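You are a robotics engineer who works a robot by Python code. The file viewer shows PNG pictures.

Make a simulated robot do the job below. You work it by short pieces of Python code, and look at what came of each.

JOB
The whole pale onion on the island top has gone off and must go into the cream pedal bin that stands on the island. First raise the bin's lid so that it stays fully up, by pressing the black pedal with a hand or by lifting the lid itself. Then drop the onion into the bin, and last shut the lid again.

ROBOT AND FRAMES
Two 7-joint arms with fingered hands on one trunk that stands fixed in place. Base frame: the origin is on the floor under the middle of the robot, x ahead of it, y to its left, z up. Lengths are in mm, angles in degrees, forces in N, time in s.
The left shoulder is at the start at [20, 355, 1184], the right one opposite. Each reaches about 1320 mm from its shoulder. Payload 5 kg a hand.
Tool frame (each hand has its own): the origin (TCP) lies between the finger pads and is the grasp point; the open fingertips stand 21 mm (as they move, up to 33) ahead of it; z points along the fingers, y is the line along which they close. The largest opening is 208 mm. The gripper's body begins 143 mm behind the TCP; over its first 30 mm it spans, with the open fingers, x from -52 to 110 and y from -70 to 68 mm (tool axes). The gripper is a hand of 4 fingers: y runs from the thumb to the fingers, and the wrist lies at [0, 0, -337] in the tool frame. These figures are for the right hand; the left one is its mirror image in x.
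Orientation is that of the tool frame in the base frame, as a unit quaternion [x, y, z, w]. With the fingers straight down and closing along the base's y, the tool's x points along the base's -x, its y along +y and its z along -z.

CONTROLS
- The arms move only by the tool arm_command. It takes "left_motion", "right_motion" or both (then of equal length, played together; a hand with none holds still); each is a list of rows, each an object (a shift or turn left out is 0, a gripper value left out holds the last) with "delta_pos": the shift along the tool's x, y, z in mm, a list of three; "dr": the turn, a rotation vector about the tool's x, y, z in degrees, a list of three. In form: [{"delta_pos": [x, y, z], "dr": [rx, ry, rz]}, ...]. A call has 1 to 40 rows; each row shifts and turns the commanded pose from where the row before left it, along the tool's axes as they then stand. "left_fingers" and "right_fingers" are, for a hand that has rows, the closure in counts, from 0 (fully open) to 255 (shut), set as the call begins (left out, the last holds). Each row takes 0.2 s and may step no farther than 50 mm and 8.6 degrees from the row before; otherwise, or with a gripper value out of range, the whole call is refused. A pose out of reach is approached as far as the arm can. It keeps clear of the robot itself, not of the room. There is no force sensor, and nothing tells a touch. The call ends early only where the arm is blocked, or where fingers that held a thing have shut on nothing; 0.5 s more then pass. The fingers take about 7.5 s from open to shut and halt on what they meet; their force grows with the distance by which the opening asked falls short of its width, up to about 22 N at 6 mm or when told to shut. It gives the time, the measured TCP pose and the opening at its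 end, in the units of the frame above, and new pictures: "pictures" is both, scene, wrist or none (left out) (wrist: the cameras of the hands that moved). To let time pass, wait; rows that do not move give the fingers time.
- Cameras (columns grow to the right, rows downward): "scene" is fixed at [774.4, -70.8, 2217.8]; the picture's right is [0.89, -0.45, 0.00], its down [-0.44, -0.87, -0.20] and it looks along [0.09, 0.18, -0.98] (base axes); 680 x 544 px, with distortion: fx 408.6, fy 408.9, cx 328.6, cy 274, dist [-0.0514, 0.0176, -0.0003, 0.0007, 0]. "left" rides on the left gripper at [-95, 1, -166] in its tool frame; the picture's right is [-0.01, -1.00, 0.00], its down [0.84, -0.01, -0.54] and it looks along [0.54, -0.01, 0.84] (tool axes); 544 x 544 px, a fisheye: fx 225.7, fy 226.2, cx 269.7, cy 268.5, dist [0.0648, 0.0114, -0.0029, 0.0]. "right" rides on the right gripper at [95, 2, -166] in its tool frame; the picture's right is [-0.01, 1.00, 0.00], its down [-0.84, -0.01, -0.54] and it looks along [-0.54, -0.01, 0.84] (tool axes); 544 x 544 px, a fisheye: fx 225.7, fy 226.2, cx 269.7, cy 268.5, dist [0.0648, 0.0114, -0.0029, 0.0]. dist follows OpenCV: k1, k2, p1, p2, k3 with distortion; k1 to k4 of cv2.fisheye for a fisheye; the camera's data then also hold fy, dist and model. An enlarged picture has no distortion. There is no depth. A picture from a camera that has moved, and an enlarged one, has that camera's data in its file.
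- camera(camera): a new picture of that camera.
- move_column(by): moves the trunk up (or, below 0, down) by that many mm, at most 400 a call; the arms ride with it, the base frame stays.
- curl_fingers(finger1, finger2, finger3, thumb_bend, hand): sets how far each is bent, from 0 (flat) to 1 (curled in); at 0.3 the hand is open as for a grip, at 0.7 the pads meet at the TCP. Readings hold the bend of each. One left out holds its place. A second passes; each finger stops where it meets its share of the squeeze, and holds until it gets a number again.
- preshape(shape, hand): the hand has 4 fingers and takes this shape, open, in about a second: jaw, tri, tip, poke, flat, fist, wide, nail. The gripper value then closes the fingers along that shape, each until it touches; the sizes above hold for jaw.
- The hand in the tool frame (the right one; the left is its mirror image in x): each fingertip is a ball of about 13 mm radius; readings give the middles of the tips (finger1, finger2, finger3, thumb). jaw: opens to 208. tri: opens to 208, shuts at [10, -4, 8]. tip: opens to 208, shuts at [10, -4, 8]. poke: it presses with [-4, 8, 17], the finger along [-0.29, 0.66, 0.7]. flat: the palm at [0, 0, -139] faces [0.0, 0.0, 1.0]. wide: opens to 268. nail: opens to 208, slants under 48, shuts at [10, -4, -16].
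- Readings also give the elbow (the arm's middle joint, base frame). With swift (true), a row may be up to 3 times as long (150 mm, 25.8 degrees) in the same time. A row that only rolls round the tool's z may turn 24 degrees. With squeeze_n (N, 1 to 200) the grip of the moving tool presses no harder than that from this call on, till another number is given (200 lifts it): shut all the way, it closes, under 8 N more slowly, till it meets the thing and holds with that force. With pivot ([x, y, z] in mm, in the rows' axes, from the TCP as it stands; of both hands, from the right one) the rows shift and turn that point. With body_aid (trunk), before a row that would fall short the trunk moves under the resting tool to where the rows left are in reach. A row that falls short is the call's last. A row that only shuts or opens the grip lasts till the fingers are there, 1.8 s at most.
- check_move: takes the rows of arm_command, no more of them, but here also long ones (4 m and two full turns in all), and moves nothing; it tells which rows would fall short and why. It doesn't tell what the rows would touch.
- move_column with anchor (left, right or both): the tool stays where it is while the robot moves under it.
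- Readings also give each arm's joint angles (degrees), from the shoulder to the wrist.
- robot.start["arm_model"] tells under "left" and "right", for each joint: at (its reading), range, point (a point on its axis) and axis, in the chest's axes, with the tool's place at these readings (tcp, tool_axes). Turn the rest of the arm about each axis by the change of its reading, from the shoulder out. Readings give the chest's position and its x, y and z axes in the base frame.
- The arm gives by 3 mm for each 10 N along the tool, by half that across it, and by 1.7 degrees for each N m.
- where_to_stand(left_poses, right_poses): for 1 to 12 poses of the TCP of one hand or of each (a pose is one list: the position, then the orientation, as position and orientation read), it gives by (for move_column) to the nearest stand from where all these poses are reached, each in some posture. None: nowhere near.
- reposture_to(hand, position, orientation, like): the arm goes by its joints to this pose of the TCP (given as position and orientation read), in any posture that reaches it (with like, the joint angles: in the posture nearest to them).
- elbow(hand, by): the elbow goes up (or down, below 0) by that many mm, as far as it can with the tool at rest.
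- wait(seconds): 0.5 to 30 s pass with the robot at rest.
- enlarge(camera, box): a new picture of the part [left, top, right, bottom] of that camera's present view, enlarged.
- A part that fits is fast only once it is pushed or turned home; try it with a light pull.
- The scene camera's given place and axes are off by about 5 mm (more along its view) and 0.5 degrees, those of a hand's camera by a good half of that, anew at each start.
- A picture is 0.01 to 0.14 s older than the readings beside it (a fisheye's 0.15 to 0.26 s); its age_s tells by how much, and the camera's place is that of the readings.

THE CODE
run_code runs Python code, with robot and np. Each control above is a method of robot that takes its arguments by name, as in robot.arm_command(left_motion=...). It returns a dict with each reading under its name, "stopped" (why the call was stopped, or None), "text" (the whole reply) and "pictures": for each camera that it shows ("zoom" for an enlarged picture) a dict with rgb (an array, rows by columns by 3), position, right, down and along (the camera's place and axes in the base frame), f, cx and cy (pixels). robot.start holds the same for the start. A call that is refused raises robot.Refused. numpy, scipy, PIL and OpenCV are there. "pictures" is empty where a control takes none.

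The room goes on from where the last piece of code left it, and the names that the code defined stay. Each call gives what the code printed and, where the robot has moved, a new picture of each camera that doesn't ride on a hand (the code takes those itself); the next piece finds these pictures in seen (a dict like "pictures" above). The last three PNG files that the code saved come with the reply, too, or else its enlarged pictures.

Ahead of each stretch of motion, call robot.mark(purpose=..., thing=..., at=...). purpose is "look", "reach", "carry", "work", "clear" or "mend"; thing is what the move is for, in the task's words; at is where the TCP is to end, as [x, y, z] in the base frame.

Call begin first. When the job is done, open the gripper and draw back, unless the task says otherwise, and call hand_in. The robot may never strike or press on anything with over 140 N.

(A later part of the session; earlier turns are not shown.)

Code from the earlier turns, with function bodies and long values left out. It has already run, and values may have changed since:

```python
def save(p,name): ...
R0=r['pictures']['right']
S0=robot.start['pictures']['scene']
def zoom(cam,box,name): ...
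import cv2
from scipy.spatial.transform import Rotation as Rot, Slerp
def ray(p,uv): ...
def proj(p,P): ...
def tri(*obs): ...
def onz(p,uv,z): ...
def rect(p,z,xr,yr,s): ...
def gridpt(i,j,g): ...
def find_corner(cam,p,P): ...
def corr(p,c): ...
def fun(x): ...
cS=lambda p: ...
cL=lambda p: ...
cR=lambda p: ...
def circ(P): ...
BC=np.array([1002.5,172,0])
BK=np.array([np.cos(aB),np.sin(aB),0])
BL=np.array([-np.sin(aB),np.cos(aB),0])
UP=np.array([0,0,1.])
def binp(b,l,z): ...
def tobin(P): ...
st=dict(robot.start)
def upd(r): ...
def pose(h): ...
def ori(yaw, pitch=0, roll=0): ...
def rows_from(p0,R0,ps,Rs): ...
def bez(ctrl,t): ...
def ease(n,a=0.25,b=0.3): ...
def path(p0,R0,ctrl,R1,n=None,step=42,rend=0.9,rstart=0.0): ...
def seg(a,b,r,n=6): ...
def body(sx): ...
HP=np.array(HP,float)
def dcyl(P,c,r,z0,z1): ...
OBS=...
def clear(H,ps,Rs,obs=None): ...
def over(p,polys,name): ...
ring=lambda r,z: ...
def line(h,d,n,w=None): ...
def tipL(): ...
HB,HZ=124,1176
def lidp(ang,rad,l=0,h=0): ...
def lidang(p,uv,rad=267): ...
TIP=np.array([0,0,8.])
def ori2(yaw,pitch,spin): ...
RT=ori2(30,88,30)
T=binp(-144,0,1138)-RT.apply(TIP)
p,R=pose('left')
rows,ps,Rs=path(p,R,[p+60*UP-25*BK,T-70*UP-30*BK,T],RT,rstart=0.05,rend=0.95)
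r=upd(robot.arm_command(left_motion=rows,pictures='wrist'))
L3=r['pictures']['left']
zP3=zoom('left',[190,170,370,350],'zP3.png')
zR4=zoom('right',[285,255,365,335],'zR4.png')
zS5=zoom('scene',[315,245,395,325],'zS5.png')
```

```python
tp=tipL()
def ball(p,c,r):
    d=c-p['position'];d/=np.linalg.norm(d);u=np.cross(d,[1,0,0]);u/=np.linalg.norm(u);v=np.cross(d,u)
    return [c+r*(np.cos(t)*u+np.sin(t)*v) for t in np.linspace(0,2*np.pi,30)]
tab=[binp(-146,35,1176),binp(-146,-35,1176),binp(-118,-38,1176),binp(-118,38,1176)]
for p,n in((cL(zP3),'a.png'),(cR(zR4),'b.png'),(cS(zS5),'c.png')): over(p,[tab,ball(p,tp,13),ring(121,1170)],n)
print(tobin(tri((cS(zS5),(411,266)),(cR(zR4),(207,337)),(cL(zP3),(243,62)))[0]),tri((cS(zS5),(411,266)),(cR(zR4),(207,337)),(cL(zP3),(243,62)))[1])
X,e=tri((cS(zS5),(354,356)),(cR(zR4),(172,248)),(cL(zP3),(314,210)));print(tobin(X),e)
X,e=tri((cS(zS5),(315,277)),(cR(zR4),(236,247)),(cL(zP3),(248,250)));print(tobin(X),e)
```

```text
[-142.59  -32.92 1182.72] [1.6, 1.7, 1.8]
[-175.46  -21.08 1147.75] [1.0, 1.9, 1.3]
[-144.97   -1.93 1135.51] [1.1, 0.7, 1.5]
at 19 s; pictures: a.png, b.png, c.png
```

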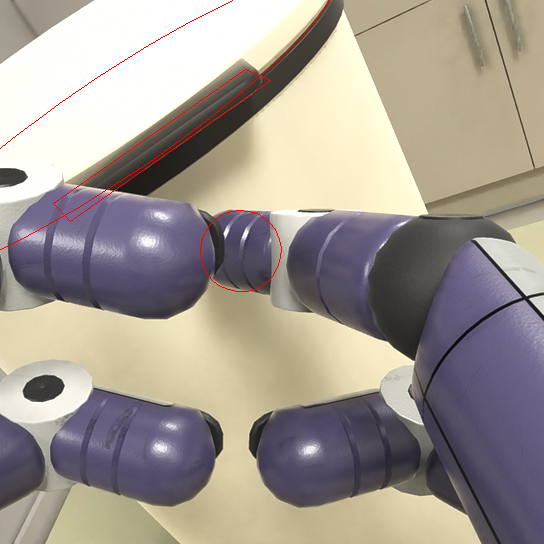

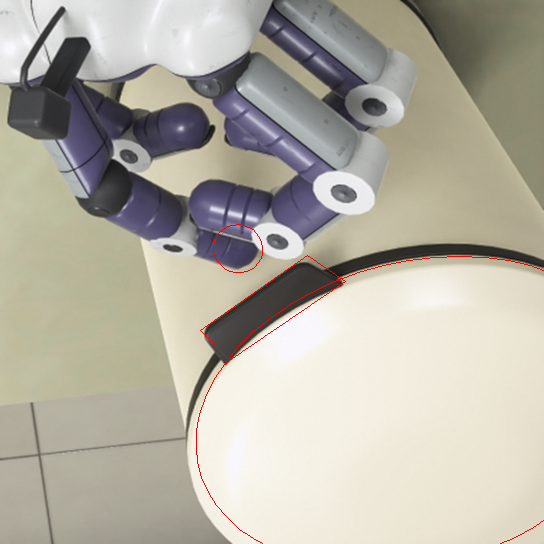

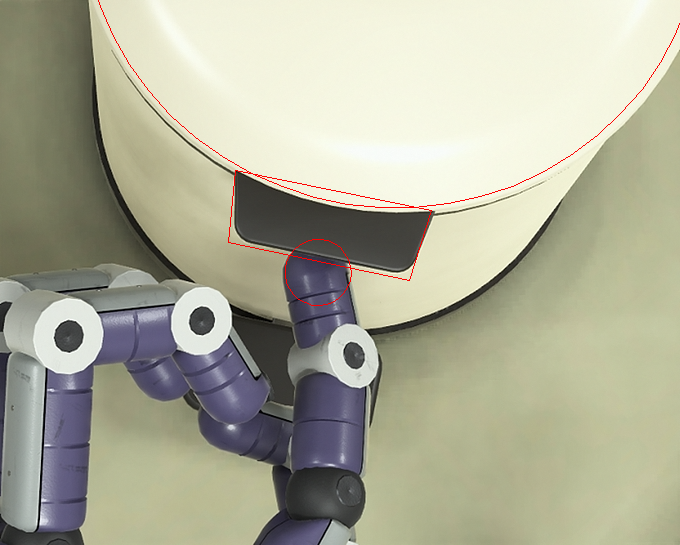

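```python
def pin(base,f,cx,cy): 
    q={k:base[k] for k in('position','right','down','along')};q.update(f=f,cx=cx,cy=cy);return q
qs=cS(pin(S0,1227.4,214.2,436.5));qr=cR(pin(R0,612.8,13.7,125.1))
for n,a,b in[('tab corner',(406,168),(307,491)),('hinge R',(381,187),(264,330)),('hinge L',(305,173),(310,304))]:
    X,e=tri((qs,a),(qr,b));B=tobin(X);print(n,B,e,np.hypot(B[0]-HB,B[2]-HZ),np.degrees(np.arctan2(B[2]-HZ,HB-B[0])))
p,R=pose('left')
tips=[binp(-139,1,1144),binp(-138,3,1156),binp(-138,4,1167),binp(-137.5,4,1178),binp(-134,5,1189),binp(-126,6,1202)]
tips+=[lidp(a,rd,7,-17) for a,rd in[(14,248),(19,247),(25,246),(32,245),(39,244),(46,243),(53,242),(60,241),(66,240),(70,240),(73,240)]]
ps=[t-R.apply(TIP) for t in tips];rows=rows_from(p,R,ps,[R]*len(ps))
print(tobin(np.array(tips)));print(robot.check_move(left_motion=rows)['text'])
```

```text
tab corner [  33.64  -33.03 1416.82] [3.4, 3.4] 257.21245936962583 69.43378857312152
hinge R [ 121.9   -35.81 1171.74] [0.2, 0.2] 4.75087685956886 -63.74490784454486
hinge L [ 121.5    34.94 1171.26] [1.0, 1.0] 5.356358049300612 -62.2041386475445
[[-139.      1.   1144.  ]
 [-138.      3.   1156.  ]
 [-138.      4.   1167.  ]
 [-137.5     4.   1178.  ]
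 [-134.      5.   1189.  ]
 [-126.      6.   1202.  ]
 [-120.75    7.   1219.5 ]
 [-115.08    7.   1240.34]
 [-106.14    7.   1264.56]
 [ -92.78    7.   1291.41]
 [ -76.32    7.   1316.34]
 [ -57.03    7.   1338.99]
 [ -35.22    7.   1359.04]
 [ -11.22    7.   1376.21]
 [  10.85    7.   1388.34]
 [  25.94    7.   1395.71]
 [  37.57    7.   1400.54]]
every row is in reach
left fingertips at the last pose, as now bent (base frame): [[964.0, 176.0, 1438.0], [949.0, 200.0, 1388.0], [964.0, 173.0, 1370.0], [1017.0, 206.0, 1403.0]]
at 19 s; pictures: scene
```

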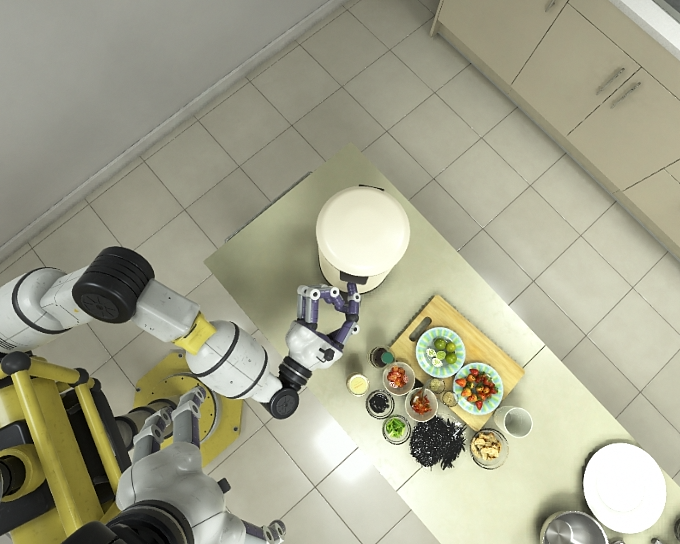

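```python
HB,HZ=120,1171
p,R=pose('left')
tips=[binp(-139,1,1144),binp(-138,3,1155),binp(-138,4,1166),binp(-137.5,4,1177),binp(-134,5,1188),binp(-126,6,1201)]
tips+=[lidp(a,rd,7,-11) for a,rd in[(14,244),(19,243),(25,241),(32,239),(39,237),(46,236),(53,235),(60,234),(66,233),(70,232),(73,232)]]
ps=[t-R.apply(TIP) for t in tips];rows=rows_from(p,R,ps,[R]*len(ps))
robot.mark(purpose='work',thing="bin's lid",at=[float(v) for v in ps[-1]])
r=upd(robot.arm_command(left_motion=rows,pictures='wrist'));print(r['text']);L3=r['pictures']['left'];save(L3,'L3.png');print(tobin(tips[-1]),tobin(tipL()))
zR4=zoom('right',[265,230,425,390],'zR4.png');zS5=zoom('scene',[280,130,460,310],'zS5.png')
```

```text
time: 22.8
left_position: [1014.6, 206.3, 1392.2]
left_orientation: [0.001, 0.72, 0.347, 0.602]
left_opening: 0.0
left_shape: poke
left_bend: [0.81, 0.81, 0.8, 0.3]
left_fingertips: [[-29.0, 17.9, -52.2], [29.1, 17.7, -52.8], [29.3, -17.7, -52.2], [-0.6, 0.6, 8.9]]
left_joint angles: [132.0, 6.1, -128.3, 79.7, -131.4, 80.9, -14.0]
left_elbow: [415.2, 378.9, 1505.9]
right_position: [547.7, -157.6, 1565.9]
right_orientation: [-0.058, 0.998, 0.001, 0.001]
right_opening: 207.8
right_shape: jaw
right_bend: [0.3, 0.3, 0.3, 0.3]
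right_fingertips: [[28.3, 115.8, 8.7], [-28.9, 115.8, 8.7], [-28.2, -115.6, 9.7], [29.3, -117.8, 7.6]]
right_joint angles: [165.0, 1.1, -146.6, 52.2, -10.1, 115.2, 111.4]
right_elbow: [183.4, -343.6, 1665.6]
left joints allow a turn about the tool's z of: [160.0, -210.0]
trunk travel left (down, up): [-562.0, 59.0]
chest position: [0.1, -0.3, 1185.4]
chest axes: [[1.0, 0.0001, -0.0011], [-0.0001, 1.0, 0.0001], [0.0011, -0.0001, 1.0]]
[  41.65    7.   1389.65] [  42.71    9.02 1392.7 ]
zR4.png {'position': array([ 453.3, -166.2, 1731.8]), 'right': array([-0.1,  1. ,  0. ]), 'down': array([0.84, 0.08, 0.54]), 'along': array([ 0.54,  0.05, -0.84]), 'f': 612.8, 'cx': 13.7, 'cy': 125.1, 'age_s': 0.231} (544, 544, 3)
zS5.png {'position': array([ 774.4,  -70.8, 2217.8]), 'right': array([ 0.89, -0.45,  0.  ]), 'down': array([-0.44, -0.87, -0.2 ]), 'along': array([ 0.09,  0.18, -0.98]), 'f': 1227.4, 'cx': 214.2, 'cy': 436.5, 'age_s': 0.084} (545, 680, 3)
at 23 s; pictures: scene, L3.png, zR4.png, zS5.png
```

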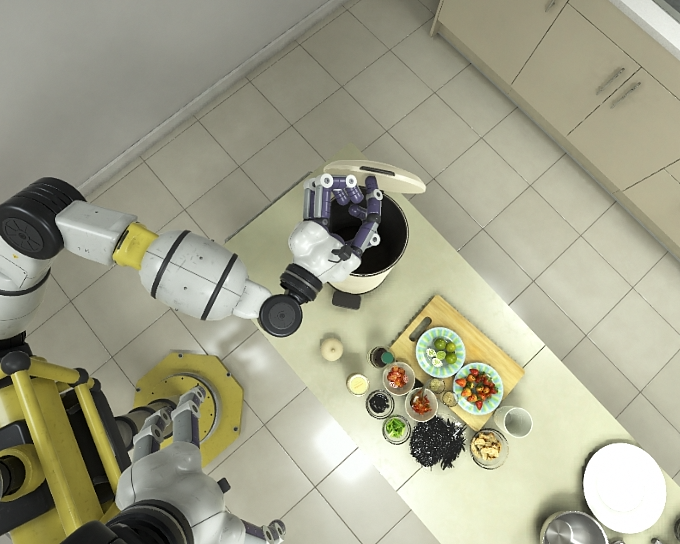

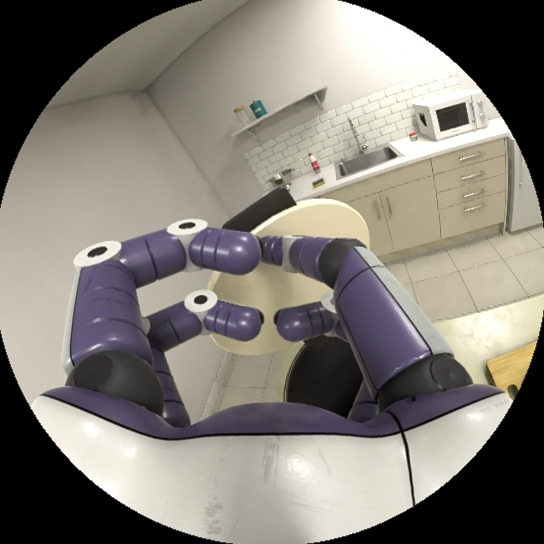

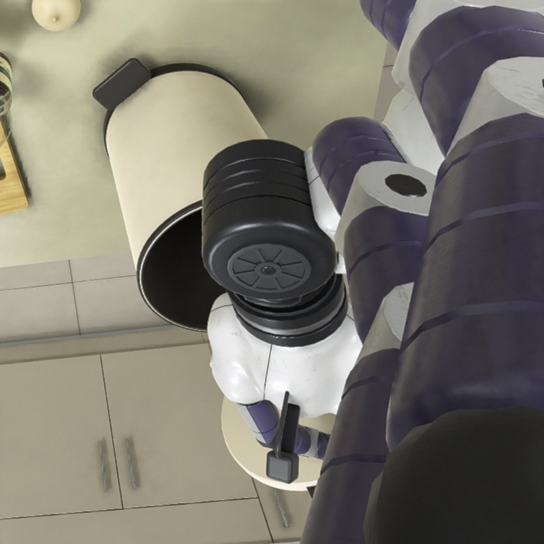

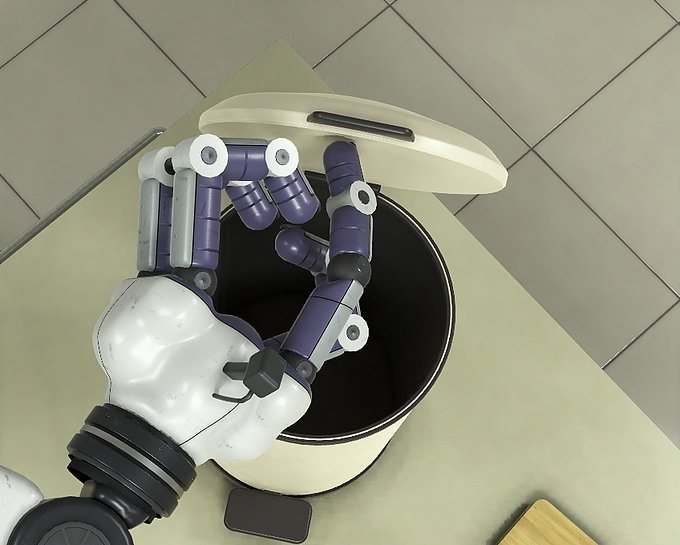

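```python
ref=np.asarray(zS5['rgb']).astype(np.float32).mean(2)
def shift(z,box=(395,290,470,420)):
    g=np.asarray(z['rgb']).astype(np.float32).mean(2);x0,y0,x1,y1=box;m=25
    c=cv2.matchTemplate(g[y0-m:y1+m,x0-m:x1+m],ref[y0:y1,x0:x1],cv2.TM_CCOEFF_NORMED);_,v,_,l=cv2.minMaxLoc(c);return l[0]-m,l[1]-m,round(v,2)
def arc(a0,a1,n):
    p,R=pose('left');ps=[p+lidp(a,232,7,-11)-lidp(a0,232,7,-11) for a in np.linspace(a0,a1,n+1)[1:]]
    robot.mark(purpose='work',thing="bin's lid",at=[float(v) for v in ps[-1]])
    r=upd(robot.arm_command(left_motion=rows_from(p,R,ps,[R]*n)));print(r['stopped'],st['left_fingertips'][3],tobin(lidp(a1,232,7,-11)),tobin(tipL()))
arc(73,80,3)
zR4=zoom('right',[285,225,355,295],'zR4.png');zS5=zoom('scene',[280,130,460,310],'zS5.png');print(shift(zS5))
```

```text
None [-0.6, 0.6, 8.9] [  68.88    7.   1397.57] [  68.96    9.75 1400.12]
zR4.png {'position': array([ 453.3, -166.2, 1731.9]), 'right': array([-0.1,  1. ,  0. ]), 'down': array([0.84, 0.08, 0.54]), 'along': array([ 0.54,  0.05, -0.84]), 'f': 1650.7, 'cx': -112.1, 'cy': 337.8, 'age_s': 0.244} (544, 544, 3)
zS5.png {'position': array([ 774.4,  -70.8, 2217.8]), 'right': array([ 0.89, -0.45,  0.  ]), 'down': array([-0.44, -0.87, -0.2 ]), 'along': array([ 0.09,  0.18, -0.98]), 'f': 1227.4, 'cx': 214.2, 'cy': 436.5, 'age_s': 0.063} (545, 680, 3)
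(0, 0, 1.0)
at 24 s; pictures: scene, zR4.png, zS5.png
```

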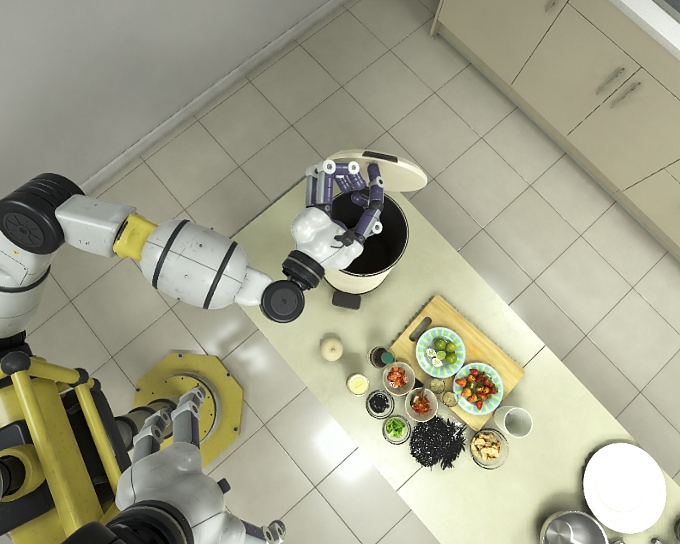

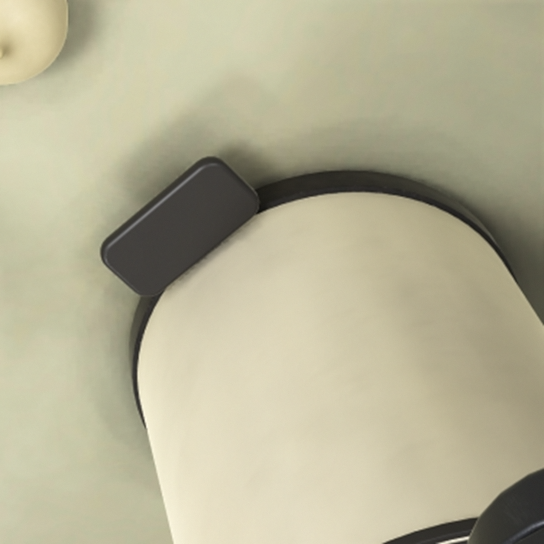

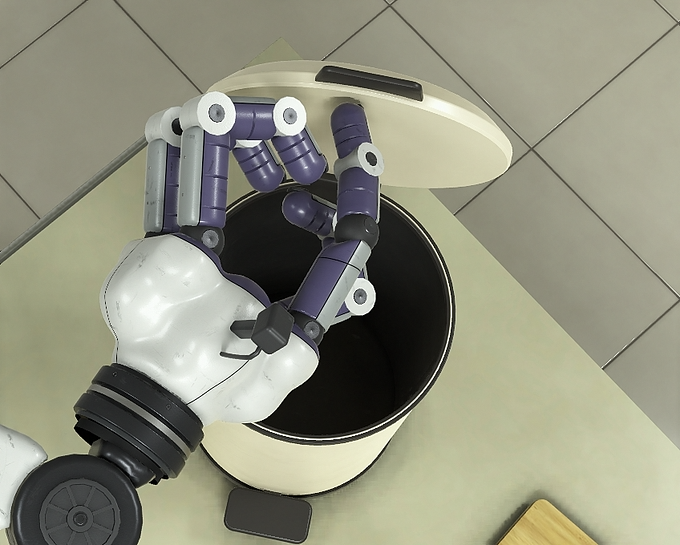

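```python
print(lidang(cS(zS5),(370,76),262))
arc(80,88,3)
zS5=zoom('scene',[280,130,460,310],'zS5.png');print(shift(zS5));zS6=zoom('scene',[300,70,480,250],'zS6.png')
```

```text
(np.float64(82.75), np.float64(1.9827056350771006))
None [-0.6, 0.6, 8.9] [ 100.91    7.   1402.47] [  99.29    8.6  1405.02]
zS5.png {'position': array([ 774.4,  -70.8, 2217.8]), 'right': array([ 0.89, -0.45,  0.  ]), 'down': array([-0.44, -0.87, -0.2 ]), 'along': array([ 0.09,  0.18, -0.98]), 'f': 1227.4, 'cx': 214.2, 'cy': 436.5, 'age_s': 0.11} (545, 680, 3)
(0, 0, 1.0)
zS6.png {'position': array([ 774.4,  -70.8, 2217.8]), 'right': array([ 0.89, -0.45,  0.  ]), 'down': array([-0.44, -0.87, -0.2 ]), 'along': array([ 0.09,  0.18, -0.98]), 'f': 1215.9, 'cx': 154.1, 'cy': 616.7, 'age_s': 0.11} (545, 680, 3)
at 25 s; pictures: scene, zS5.png, zS6.png
```

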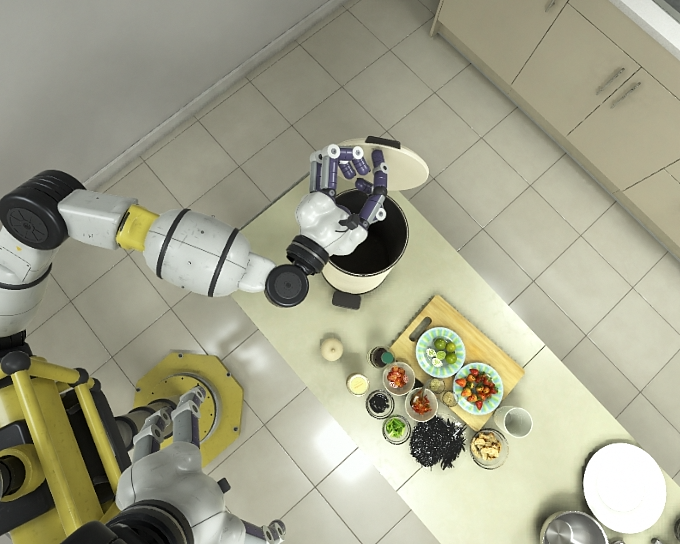

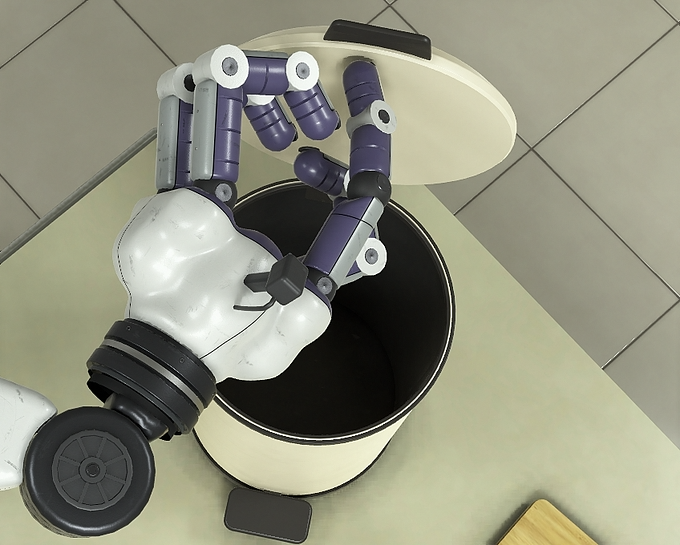

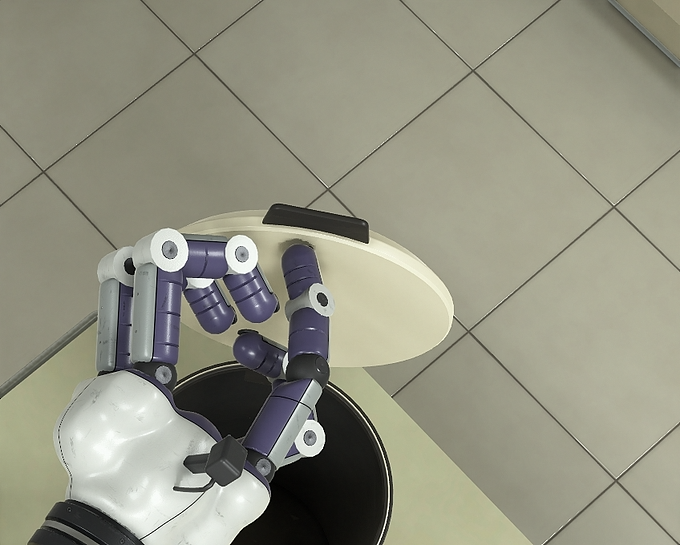

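```python
print(lidang(cS(zS6),(320,213),262))
arc(88,94,3)
zS5=zoom('scene',[280,130,460,310],'zS5.png');print(shift(zS5));zS6=zoom('scene',[300,70,480,250],'zS6.png')
```

```text
(np.float64(90.5), np.float64(0.03302871844588637))
None [-0.6, 0.6, 8.9] [ 125.21    7.   1403.2 ] [ 122.77    8.74 1406.72]
zS5.png {'position': array([ 774.4,  -70.8, 2217.8]), 'right': array([ 0.89, -0.45,  0.  ]), 'down': array([-0.44, -0.87, -0.2 ]), 'along': array([ 0.09,  0.18, -0.98]), 'f': 1227.4, 'cx': 214.2, 'cy': 436.5, 'age_s': 0.107} (545, 680, 3)
(0, 0, 1.0)
zS6.png {'position': array([ 774.4,  -70.8, 2217.8]), 'right': array([ 0.89, -0.45,  0.  ]), 'down': array([-0.44, -0.87, -0.2 ]), 'along': array([ 0.09,  0.18, -0.98]), 'f': 1215.9, 'cx': 154.1, 'cy': 616.7, 'age_s': 0.107} (545, 680, 3)
at 26 s; pictures: scene, zS5.png, zS6.png
```

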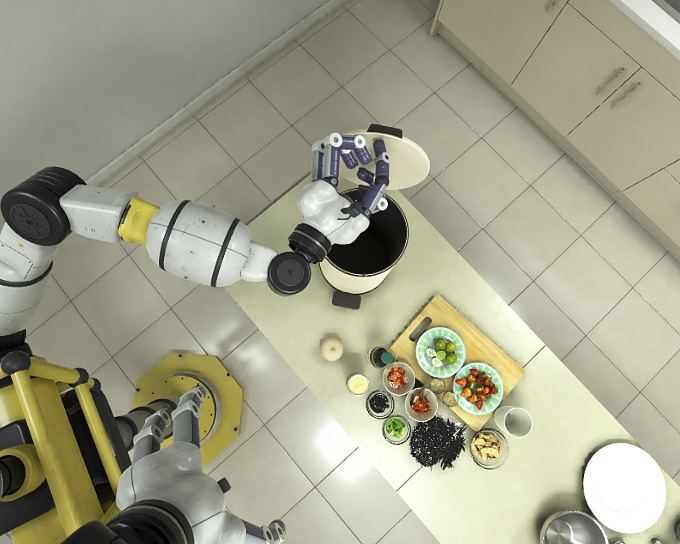

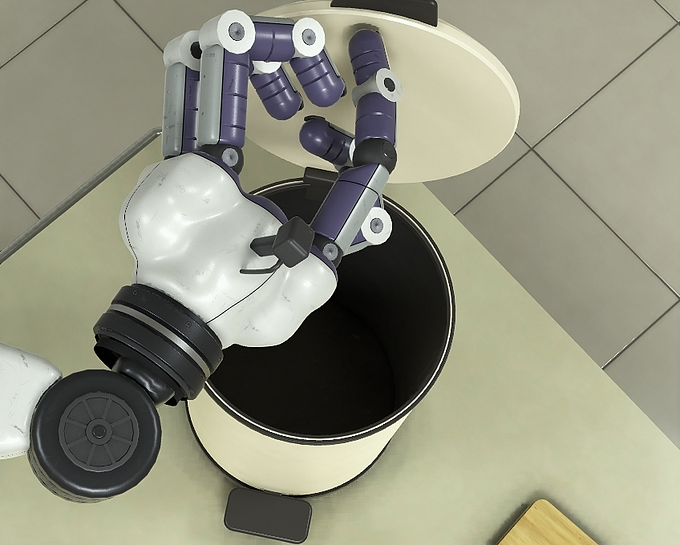

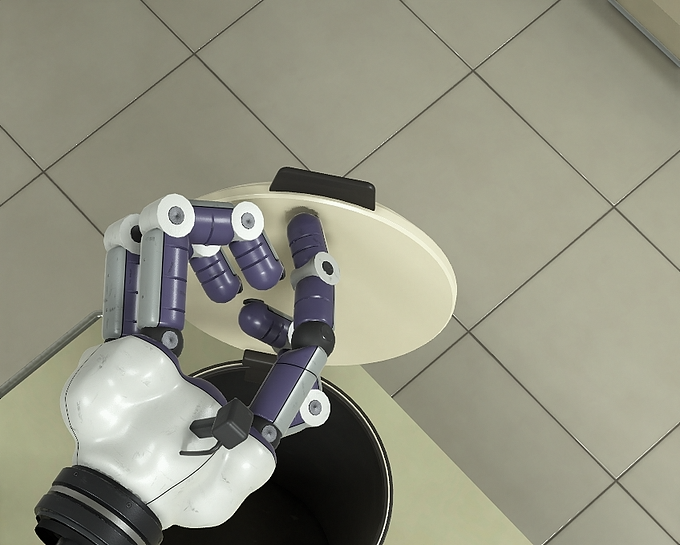

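```python
print(lidang(cS(zS6),(326,176),262))
arc(94,98,2)
zS5=zoom('scene',[280,130,460,310],'zS5.png');print(shift(zS5));zS6=zoom('scene',[300,70,480,250],'zS6.png')
```

```text
(np.float64(97.0), np.float64(1.4594024005459554))
None [-0.6, 0.3, 7.9] [ 141.4     7.   1402.27] [ 135.58    8.05 1406.  ]
zS5.png {'position': array([ 774.4,  -70.8, 2217.8]), 'right': array([ 0.89, -0.45,  0.  ]), 'down': array([-0.44, -0.87, -0.2 ]), 'along': array([ 0.09,  0.18, -0.98]), 'f': 1227.4, 'cx': 214.2, 'cy': 436.5, 'age_s': 0.071} (545, 680, 3)
(-1, -8, 0.99)
zS6.png {'position': array([ 774.4,  -70.8, 2217.8]), 'right': array([ 0.89, -0.45,  0.  ]), 'down': array([-0.44, -0.87, -0.2 ]), 'along': array([ 0.09,  0.18, -0.98]), 'f': 1215.9, 'cx': 154.1, 'cy': 616.7, 'age_s': 0.071} (545, 680, 3)
at 27 s; pictures: scene, zS5.png, zS6.png
```

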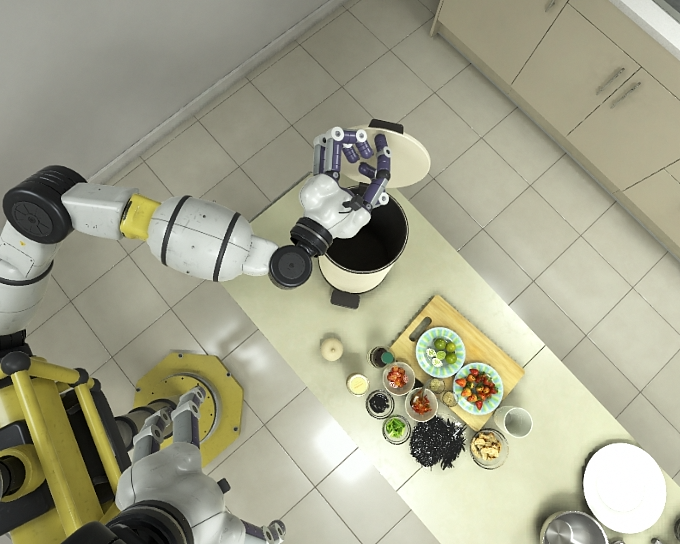

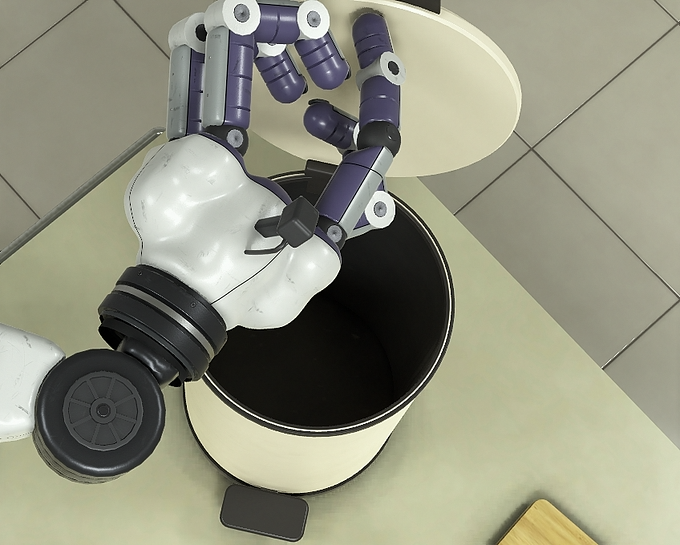

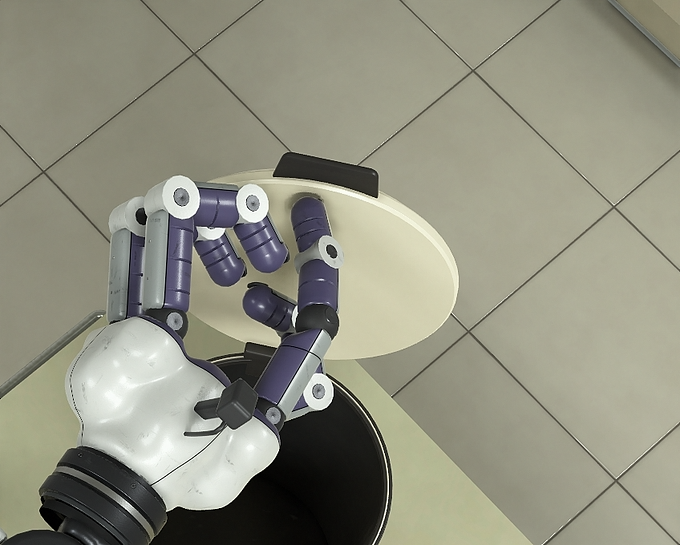

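```python
rows,T=line('left',-45*BK,6,[4,5,5,6,10,15])
robot.mark(purpose='clear',thing="bin's lid",at=[float(v) for v in T])
r=upd(robot.arm_command(left_motion=rows));print(r['stopped'],tobin(tipL()))
zS5=zoom('scene',[280,130,460,310],'zS5.png');print(shift(zS5));zS6=zoom('scene',[300,70,480,250],'zS6.png')
```

```text
None [  94.34    8.91 1402.45]
zS5.png {'position': array([ 774.4,  -70.8, 2217.8]), 'right': array([ 0.89, -0.45,  0.  ]), 'down': array([-0.44, -0.87, -0.2 ]), 'along': array([ 0.09,  0.18, -0.98]), 'f': 1227.4, 'cx': 214.2, 'cy': 436.5, 'age_s': 0.048} (545, 680, 3)
(-2, -1, 0.98)
zS6.png {'position': array([ 774.4,  -70.8, 2217.8]), 'right': array([ 0.89, -0.45,  0.  ]), 'down': array([-0.44, -0.87, -0.2 ]), 'along': array([ 0.09,  0.18, -0.98]), 'f': 1215.9, 'cx': 154.1, 'cy': 616.7, 'age_s': 0.048} (545, 680, 3)
at 29 s; pictures: scene, zS5.png, zS6.png
```

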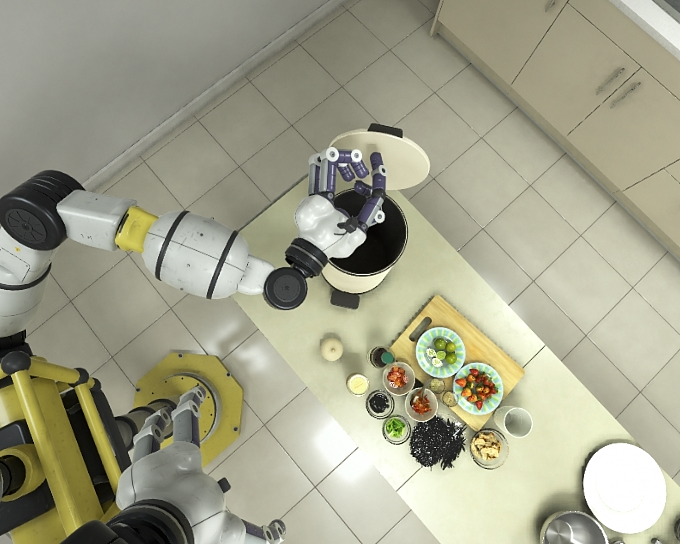

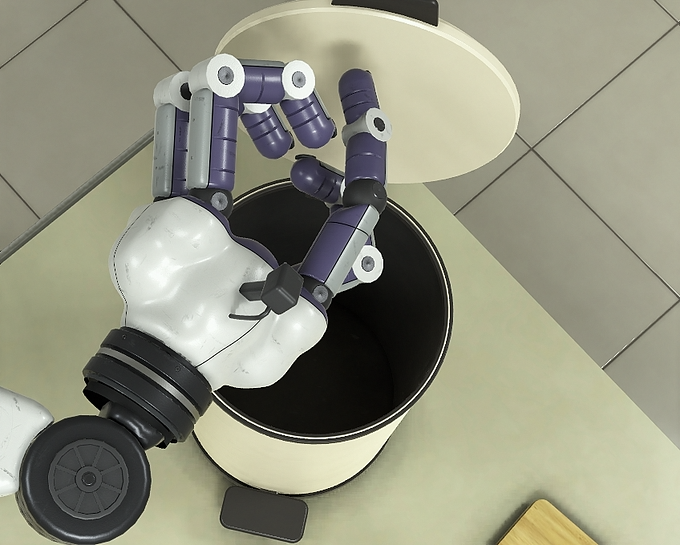

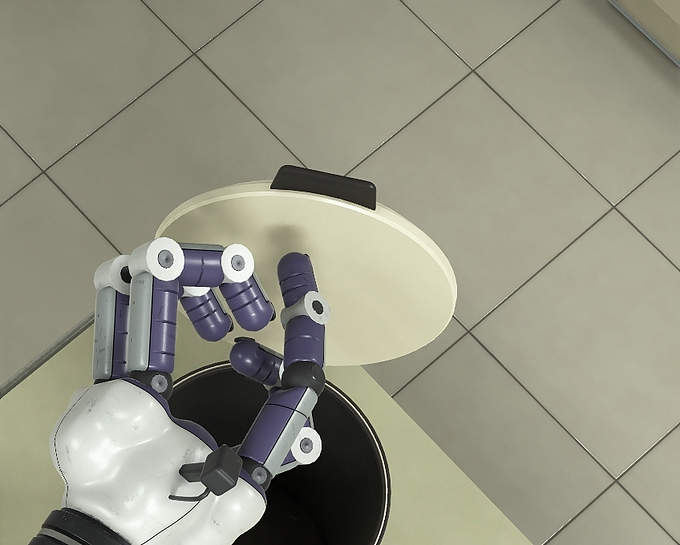

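```python
BC=BC+1.5*BL+0.5*BK
def dlid(P,ang):
    B=tobin(P);a=np.radians(ang);db=B[:,0]-HB;dz=B[:,2]-HZ
    rad=-db*np.cos(a)+dz*np.sin(a);h=db*np.sin(a)+dz*np.cos(a);Q=np.stack([rad,B[:,1],h],1)
    return np.minimum.reduce([dcyl(Q,[120,0],125,1,12),dcyl(Q,[120,0],115,1,20),dcyl(Q,[120,0],105,1,27),dcyl(Q,[120,0],70,1,38),dcyl(Q,[230,0],42,2,12)])
def clid(H,ps,Rs,ang=95): return [round((dlid(p+R.apply(H[:,:3]),ang)-H[:,3]).min()) for p,R in zip(ps,Rs)]
def jawmodel(op):
    H=body(1)
    for x in(-29,29):
        for sy in(-1,1):
            H+=seg([x,sy*50,-135],[x,sy*(62+op*.2),-55],21)+seg([x,sy*(62+op*.2),-55],[x,sy*(op/2+13),19],15)
    return np.array(H,float)
RC=ori2(-45,88,30)
pl,Rl=pose('left');pr,Rr=pose('right')
TL=lidp(95,124,175,50)-RC.apply(TIP)
n=21
rowsL,psL,RsL=path(pl,Rl,[binp(20,110,1390),binp(60,220,1320),TL],RC,n=n,rend=0.85)
print('lid',clid(HP,psL,RsL),clear(HP,psL,RsL,{'bin':OBS['bin']}))
RG=ori(-60);ON=np.array([793,-66,850.]);TR=ON+[0,0,125]
rowsR,psR,RsR=path(pr,Rr,[pr+[60,0,-200],TR+[-20,0,200],TR],RG,n=n,rstart=0.05,rend=0.9)
HJ=jawmodel(150)
print(max(np.linalg.norm(r['delta_pos']) for r in rowsL+rowsR),max(np.linalg.norm(r['dr']) for r in rowsL+rowsR))
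print(clear(HJ,psR,RsR));print(clear(jawmodel(120),[ON+[0,0,z] for z in(100,60,14)],[RG]*3))
def hh(H1,p1,R1,H2,p2,R2):
    A=p1+R1.apply(H1[:,:3]);B=p2+R2.apply(H2[:,:3]);return round((np.linalg.norm(A[:,None]-B[None],axis=2)-H1[:,3:4]-H2[:,3]).min())
print([hh(HP,a,b,jawmodel(208),c,d) for a,b,c,d in zip(psL,RsL,psR,RsR)])
print(robot.check_move(left_motion=rowsL,right_motion=rowsR)['text'])
RDp=ori(35,42);TD=binp(-10,0,1205)-RDp.apply([0,0,15])
print(robot.check_move(right_motion=rowsR+rows_from(TR,RG,[ON+[0,0,14],ON+[0,0,250],ON+[60,70,420],TD],[RG,RG,ori(0,25),RDp]))['text'])
for l in(100,106):
    print(l,[clid(HP,[lidp(95,124,l,h)-RC.apply(TIP)],[RC])[0] for h in(60,50,40,30)], [clid(HP,[lidp(78,124,l,40)-RC.apply(TIP)],[RC],a)[0] for a in range(78,-1,-6)])
```

```text
lid [39, 43, 47, 53, 60, 65, 68, 69, 68, 65, 62, 58, 54, 50, 47, 47, 46, 47, 49, 50, 51] {'bin': (104, 9)}
41.49984628392166 5.623559359966649
{'bin': (79, 20), 'lid': (102, 15), 'tab': (77, 15), 'onion': (69, 20), 'jar': (52, 20), 'bottle': (60, 20), 'neck': (72, 20), 'bowl': (149, 20), 'island': (121, 20)}
{'bin': (84, 0), 'lid': (107, 2), 'tab': (80, 2), 'onion': (27, 1), 'jar': (40, 2), 'bottle': (46, 2), 'neck': (62, 2), 'bowl': (131, 2), 'island': (10, 2)}
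[151, 139, 123, 110, 112, 139, 167, 209, 244, 256, 267, 277, 292, 314, 341, 367, 376, 380, 384, 386, 388]
right hand would fall short: row 15, 16, 17 (row 15: joint 3, 7 at its end (1 is at the shoulder); short by 11.0 mm and 3.0 degrees; another posture of the arm reaches the last pose; with body_aid the robot looks for a place from which the rows are in reach)
left fingertips at the last pose, as now bent (base frame): [[937.0, 466.0, 1328.0], [957.0, 488.0, 1278.0], [934.0, 466.0, 1260.0], [980.0, 422.0, 1292.0]]
right fingertips at the last pose, as now bent (base frame): [[880.0, 17.0, 966.0], [909.0, -33.0, 966.0], [708.0, -149.0, 966.0], [678.0, -99.0, 967.0]]
right hand would fall short: row 15, 16, 17, 18, 19, 20, 21, 22, 23, 24, 25 (row 15: joint 3, 7 at its end (1 is at the shoulder); short by 11.0 mm and 3.0 degrees; the last pose is in reach with the trunk moved by -50.0 mm; with body_aid the robot looks for a place from which the rows are in reach)
right fingertips at the last pose, as now bent (base frame): [[909.0, 245.0, 1191.0], [944.0, 270.0, 1229.0], [1077.0, 80.0, 1229.0], [1042.0, 54.0, 1191.0]]
100 [2, -5, -11, -14] [-10, -1, 8, 17, 24, 31, 35, 38, 41, 45, 49, 53, 58, 63]
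106 [7, 0, -7, -9] [-6, 3, 12, 21, 29, 37, 40, 43, 46, 50, 54, 58, 63, 67]
at 29 s; pictures: scene
```

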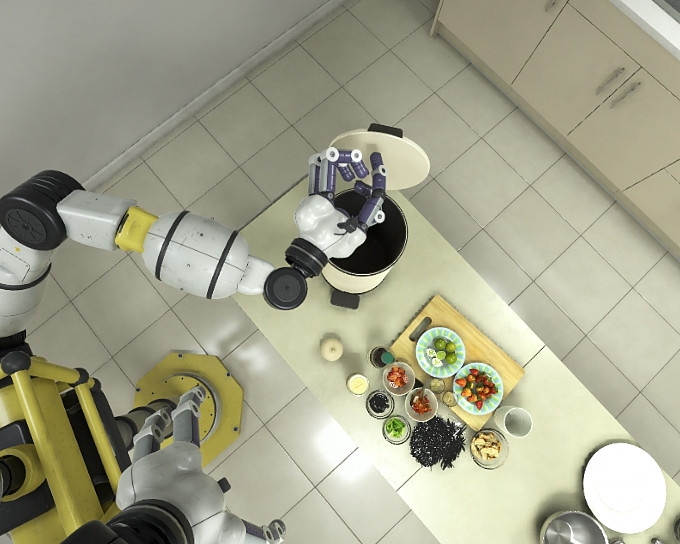

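```python
def lean(az,ang): a=np.radians(az);return Rot.from_rotvec(np.radians(ang)*np.array([np.sin(a),-np.cos(a),0]))  # fingers point toward az
for yaw,az,ang in[(-52,-52,8),(-48,-48,12),(-55,-55,15),(120,-60,10)]:
    RG=lean(az,ang)*ori(yaw);zz=RG.apply([0,0,1]);G=ON-14*zz;TR=ON-125*zz
    rowsR,psR,RsR=path(pr,Rr,[pr+[60,0,-200],TR-200*zz,TR],RG,n=n,rstart=0.05,rend=1.0)
    rows2,ps2,Rs2=path(G,RG,[G+[-10,10,300],TD+[-150,-150,130],TD],RDp,rstart=0.12,rend=0.9)
    print(yaw,ang,clear(jawmodel(120),[ON-z*zz for z in(100,60,14)],[RG]*3));print(clear(jawmodel(55),ps2,Rs2),len(rows2))
    print(robot.check_move(right_motion=rowsR+rows_from(TR,RG,[G]+list(ps2[::-2][::-1]),[RG]+Rs2[::-2][::-1]))['text'])
```

```text
-52 8 {'bin': (84, 0), 'lid': (102, 2), 'tab': (78, 2), 'onion': (25, 1), 'jar': (36, 2), 'bottle': (68, 2), 'neck': (88, 2), 'bowl': (137, 2), 'island': (6, 2)}
{'bin': (-7, 21), 'lid': (-30, 20), 'tab': (7, 18), 'onion': (-3, 2), 'jar': (38, 0), 'bottle': (65, 0), 'neck': (85, 0), 'bowl': (129, 0), 'island': (12, 0)} 22
right hand would fall short: row 17, 18, 19, 20, 21, 22, 23, 24, 25, 28, 29, 30, 31, 32, 33 (row 17: joint 3, 7 at its end (1 is at the shoulder); short by 22.0 mm and 3.0 degrees; the last pose is in reach with the trunk moved by -50.0 mm; with body_aid the robot looks for a place from which the rows are in reach)
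right fingertips at the last pose, as now bent (base frame): [[908.0, 246.0, 1190.0], [944.0, 270.0, 1229.0], [1077.0, 80.0, 1229.0], [1041.0, 54.0, 1190.0]]
-48 12 {'bin': (87, 2), 'lid': (107, 2), 'tab': (85, 2), 'onion': (24, 1), 'jar': (30, 2), 'bottle': (74, 2), 'neck': (94, 2), 'bowl': (132, 2), 'island': (4, 2)}
{'bin': (-7, 20), 'lid': (-31, 19), 'tab': (7, 17), 'onion': (-3, 2), 'jar': (36, 0), 'bottle': (67, 0), 'neck': (87, 7), 'bowl': (126, 0), 'island': (10, 0)} 21
right hand would fall short: row 17, 18, 19, 20, 21, 22, 23, 24, 25, 26, 29, 30, 31, 32, 33 (row 17: joint 3, 7 at its end (1 is at the shoulder); short by 22.0 mm and 3.0 degrees; the last pose is in reach with the trunk moved by -50.0 mm; with body_aid the robot looks for a place from which the rows are in reach)
right fingertips at the last pose, as now bent (base frame): [[909.0, 245.0, 1190.0], [944.0, 270.0, 1229.0], [1077.0, 80.0, 1229.0], [1042.0, 54.0, 1191.0]]
-55 15 {'bin': (80, 0), 'lid': (99, 2), 'tab': (80, 2), 'onion': (23, 1), 'jar': (40, 2), 'bottle': (64, 2), 'neck': (84, 2), 'bowl': (138, 2), 'island': (3, 2)}
{'bin': (-7, 21), 'lid': (-30, 20), 'tab': (7, 18), 'onion': (-3, 0), 'jar': (40, 0), 'bottle': (63, 0), 'neck': (83, 0), 'bowl': (129, 0), 'island': (8, 0)} 22
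right hand would fall short: row 16, 17, 18, 19, 20, 21, 22, 23, 24, 25, 26, 28, 29, 30, 31, 32, 33 (row 16: joint 3, 7 at its end (1 is at the shoulder); short by 37.0 mm and 6.0 degrees; the last pose is in reach with the trunk moved by -50.0 mm; with body_aid the robot looks for a place from which the rows are in reach)
right fingertips at the last pose, as now bent (base frame): [[909.0, 245.0, 1190.0], [945.0, 270.0, 1229.0], [1077.0, 80.0, 1228.0], [1042.0, 54.0, 1190.0]]
120 10 {'bin': (77, 0), 'lid': (93, 2), 'tab': (70, 2), 'onion': (24, 1), 'jar': (46, 2), 'bottle': (56, 2), 'neck': (59, 2), 'bowl': (131, 2), 'island': (5, 2)}
{'bin': (-7, 22), 'lid': (-30, 21), 'tab': (7, 19), 'onion': (-3, 2), 'jar': (43, 0), 'bottle': (59, 0), 'neck': (60, 0), 'bowl': (125, 0), 'island': (10, 0)} 23
right hand would fall short: row 16, 17, 18, 19, 20, 21, 22, 23, 24, 25, 30, 31, 32, 33, 34 (row 16: the arm would meet the other arm; short by 27.0 mm and 5.0 degrees; the last pose is in reach with the trunk moved by -50.0 mm; with body_aid the robot looks for a place from which the rows are in reach)
right fingertips at the last pose, as now bent (base frame): [[909.0, 246.0, 1191.0], [944.0, 270.0, 1229.0], [1077.0, 80.0, 1229.0], [1042.0, 54.0, 1191.0]]
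at 29 s; pictures: scene
```

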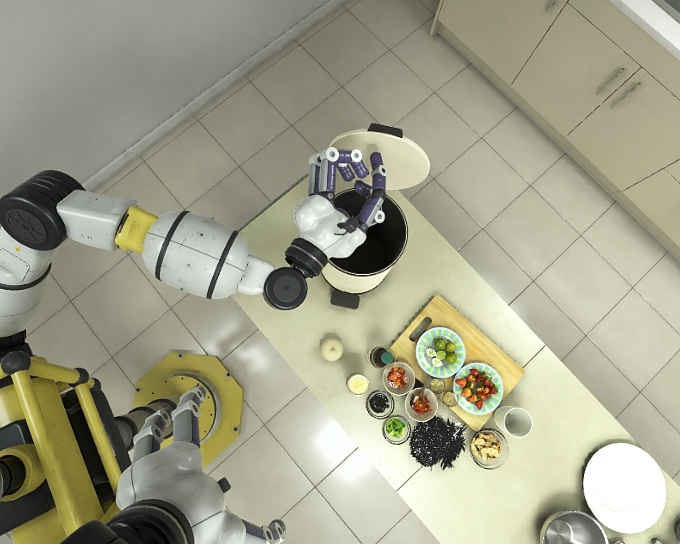

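```python
Z={'delta_pos':[0,0,0],'dr':[0,0,0]}
pad=lambda r,n:r+[Z]*(n-len(r))
for yaw,az,ang,rs in[(120,0,0,.1),(115,30,6,.1),(-60,0,0,.2),(-55,0,0,.2),(-55,30,6,.2)]:
    RG=lean(az,ang)*ori(yaw);zz=RG.apply([0,0,1]);G=ON-14*zz;TR=ON-125*zz
    rowsR,psR,RsR=path(pr,Rr,[pr+[60,0,-200],TR-200*zz,TR],RG,n=24,rstart=rs,rend=1.0)
    RDp=ori(35,42)
    rows2,ps2,Rs2=path(G,RG,[G+[-10,10,300],TD+[-150,-150,130],TD],RDp,rstart=0.12,rend=0.9)
    print(yaw,ang,max(np.linalg.norm(r['dr']) for r in rowsR),clear(jawmodel(120),[ON-z*zz for z in(100,60,14)],[RG]*3))
    rr=rowsR+rows_from(TR,RG,[G]+list(ps2[::-2][::-1]),[RG]+Rs2[::-2][::-1])
    print(robot.check_move(left_motion=pad(rowsL,len(rr)),right_motion=rr)['text'].split('\n')[0])
```

```text
120 0 7.039229563326591 {'bin': (84, 0), 'lid': (107, 2), 'tab': (80, 2), 'onion': (27, 1), 'jar': (40, 2), 'bottle': (29, 2), 'neck': (36, 2), 'bowl': (131, 2), 'island': (10, 2)}
every row is in reach
115 6 6.735346351177736 {'bin': (92, 2), 'lid': (142, 2), 'tab': (115, 2), 'onion': (22, 1), 'jar': (48, 2), 'bottle': (44, 1), 'neck': (60, 2), 'bowl': (123, 2), 'island': (2, 2)}
every row is in reach
-60 0 4.65670709903374 {'bin': (84, 0), 'lid': (107, 2), 'tab': (80, 2), 'onion': (27, 1), 'jar': (40, 2), 'bottle': (46, 2), 'neck': (62, 2), 'bowl': (131, 2), 'island': (10, 2)}
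right hand would fall short: row 19, 20, 21, 22, 23, 24, 25, 26, 27, 28, 29 (row 19: joint 3, 7 at its end (1 is at the shoulder); short by 10.0 mm and 2.0 degrees; the last pose is in reach with the trunk moved by -50.0 mm; with body_aid the robot looks for a place from which the rows are in reach)
-55 0 4.307379063182289 {'bin': (85, 0), 'lid': (107, 2), 'tab': (80, 2), 'onion': (27, 1), 'jar': (34, 2), 'bottle': (49, 2), 'neck': (65, 2), 'bowl': (138, 2), 'island': (10, 2)}
right hand would fall short: row 21, 22, 23, 24, 25, 26, 27, 28, 29 (row 21: joint 3, 7 at its end (1 is at the shoulder); short by 19.0 mm and 4.0 degrees; the last pose is in reach with the trunk moved by -50.0 mm; with body_aid the robot looks for a place from which the rows are in reach)
-55 6 4.325292618399241 {'bin': (92, 2), 'lid': (142, 2), 'tab': (115, 2), 'onion': (22, 1), 'jar': (36, 2), 'bottle': (54, 2), 'neck': (69, 2), 'bowl': (137, 1), 'island': (2, 2)}
right hand would fall short: row 20, 21, 22, 23, 24, 25, 26, 27, 28 (row 20: joint 3, 7 at its end (1 is at the shoulder); short by 13.0 mm and 3.0 degrees; the last pose is in reach with the trunk moved by -50.0 mm; with body_aid the robot looks for a place from which the rows are in reach)
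at 29 s; pictures: scene
```

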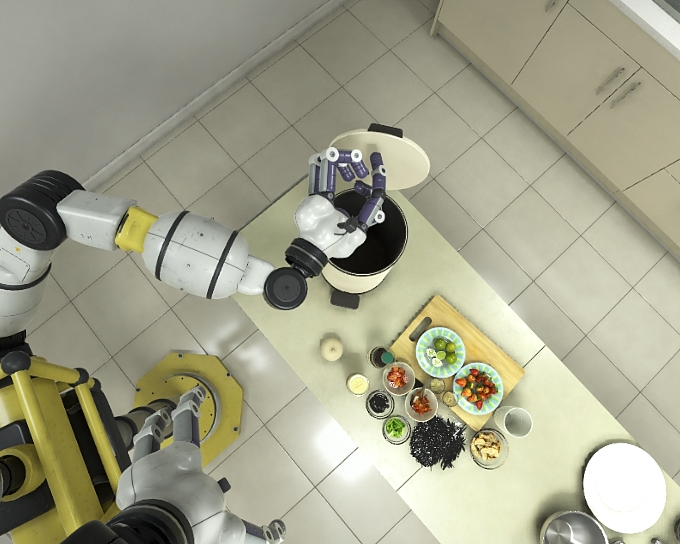

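```python
RG=lean(-60,4)*ori(114);zz=RG.apply([0,0,1]);G=ON-15*zz;TR=ON-115*zz
rowsR,psR,RsR=path(pr,Rr,[pr+[60,0,-200],TR-200*zz,TR],RG,n=24,rstart=0.05,rend=0.95)
cl=clear(jawmodel(150),psR,RsR);print(cl,max(np.linalg.norm(r['dr']) for r in rowsR));print(clear(jawmodel(120),[ON-z*zz for z in(100,60,15)],[RG]*3))
d=[hh(HP,a,b,jawmodel(208),c,d) for a,b,c,d in zip(psL,RsL,psR,RsR)];print(d)
ck=robot.check_move(left_motion=pad(rowsL,24),right_motion=rowsR)['text'];print(ck)
if 'every row' in ck and min(d)>60 and min(v[0] for v in cl.values())>25:
    robot.mark(purpose='reach',thing='onion',at=[float(v) for v in G])
    r=upd(robot.arm_command(left_motion=pad(rowsL,24),right_motion=rowsR,right_fingers=110,pictures='wrist'));print(r['text']);print(TR,TL)
    L4=r['pictures']['left'];R4=r['pictures']['right'];save(L4,'L4.png');save(R4,'R4.png')
    zO=zoom('right',[190,120,370,300],'zO.png');over(cR(zO),[ball(cR(zO),ON,37)],'zO.png')
```

```text
{'bin': (76, 22), 'lid': (101, 17), 'tab': (73, 17), 'onion': (62, 23), 'jar': (68, 23), 'bottle': (53, 18), 'neck': (60, 16), 'bowl': (143, 23), 'island': (108, 23)} 6.669939557182043
{'bin': (81, 0), 'lid': (100, 2), 'tab': (74, 2), 'onion': (25, 1), 'jar': (55, 2), 'bottle': (46, 2), 'neck': (52, 2), 'bowl': (123, 2), 'island': (8, 2)}
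[152, 142, 130, 125, 130, 148, 179, 217, 262, 306, 329, 355, 361, 366, 373, 378, 377, 372, 368, 367, 366]
every row is in reach
left fingertips at the last pose, as now bent (base frame): [[937.0, 466.0, 1328.0], [957.0, 488.0, 1278.0], [934.0, 466.0, 1260.0], [980.0, 422.0, 1292.0]]
right fingertips at the last pose, as now bent (base frame): [[696.0, -133.0, 957.0], [672.0, -80.0, 953.0], [884.0, 14.0, 954.0], [908.0, -39.0, 959.0]]
time: 34.1
left_position: [973.3, 428.8, 1293.9]
left_orientation: [0.437, 0.57, -0.09, 0.69]
left_opening: 0.0
left_shape: poke
left_bend: [0.81, 0.81, 0.8, 0.3]
left_fingertips: [[-29.0, 17.9, -52.2], [29.1, 17.7, -52.8], [29.3, -17.7, -52.2], [0.4, 0.7, 8.3]]
left_joint angles: [128.3, 56.4, -134.2, 82.2, -148.7, -29.0, -42.2]
left_elbow: [272.3, 764.8, 1350.7]
right_position: [788.7, -58.7, 966.2]
right_orientation: [0.836, -0.547, 0.029, 0.015]
right_opening: 117.4
right_shape: jaw
right_bend: [0.47, 0.47, 0.47, 0.47]
right_fingertips: [[29.2, 71.3, 8.4], [-28.7, 71.8, 8.1], [-29.5, -71.9, 7.8], [27.9, -72.0, 9.1]]
right_joint angles: [116.8, 8.2, -119.3, 73.6, -60.2, 77.6, 31.4]
right_elbow: [480.8, -393.0, 1395.1]
left joints allow a turn about the tool's z of: [140.0, -220.0]
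right joints allow a turn about the tool's z of: [150.0, -200.0]
trunk travel left (down, up): [-562.0, 59.0]
chest position: [0.1, 0.3, 1184.8]
chest axes: [[1.0, 0.0, -0.0011], [0.0, 1.0, 0.0], [0.0011, 0.0, 1.0]]
[788.99 -59.05 964.72] [ 972.78  429.4  1290.45]
zO.png {'position': array([ 819.7, -136.4, 1137.6]), 'right': array([-0.92, -0.39, -0.01]), 'down': array([-0.34,  0.81,  0.48]), 'along': array([-0.18,  0.45, -0.88]), 'f': 572.7, 'cx': 237.6, 'cy': 455.8, 'age_s': 0.23} (544, 544, 3)
at 34 s; pictures: scene, L4.png, R4.png, zO.png
```

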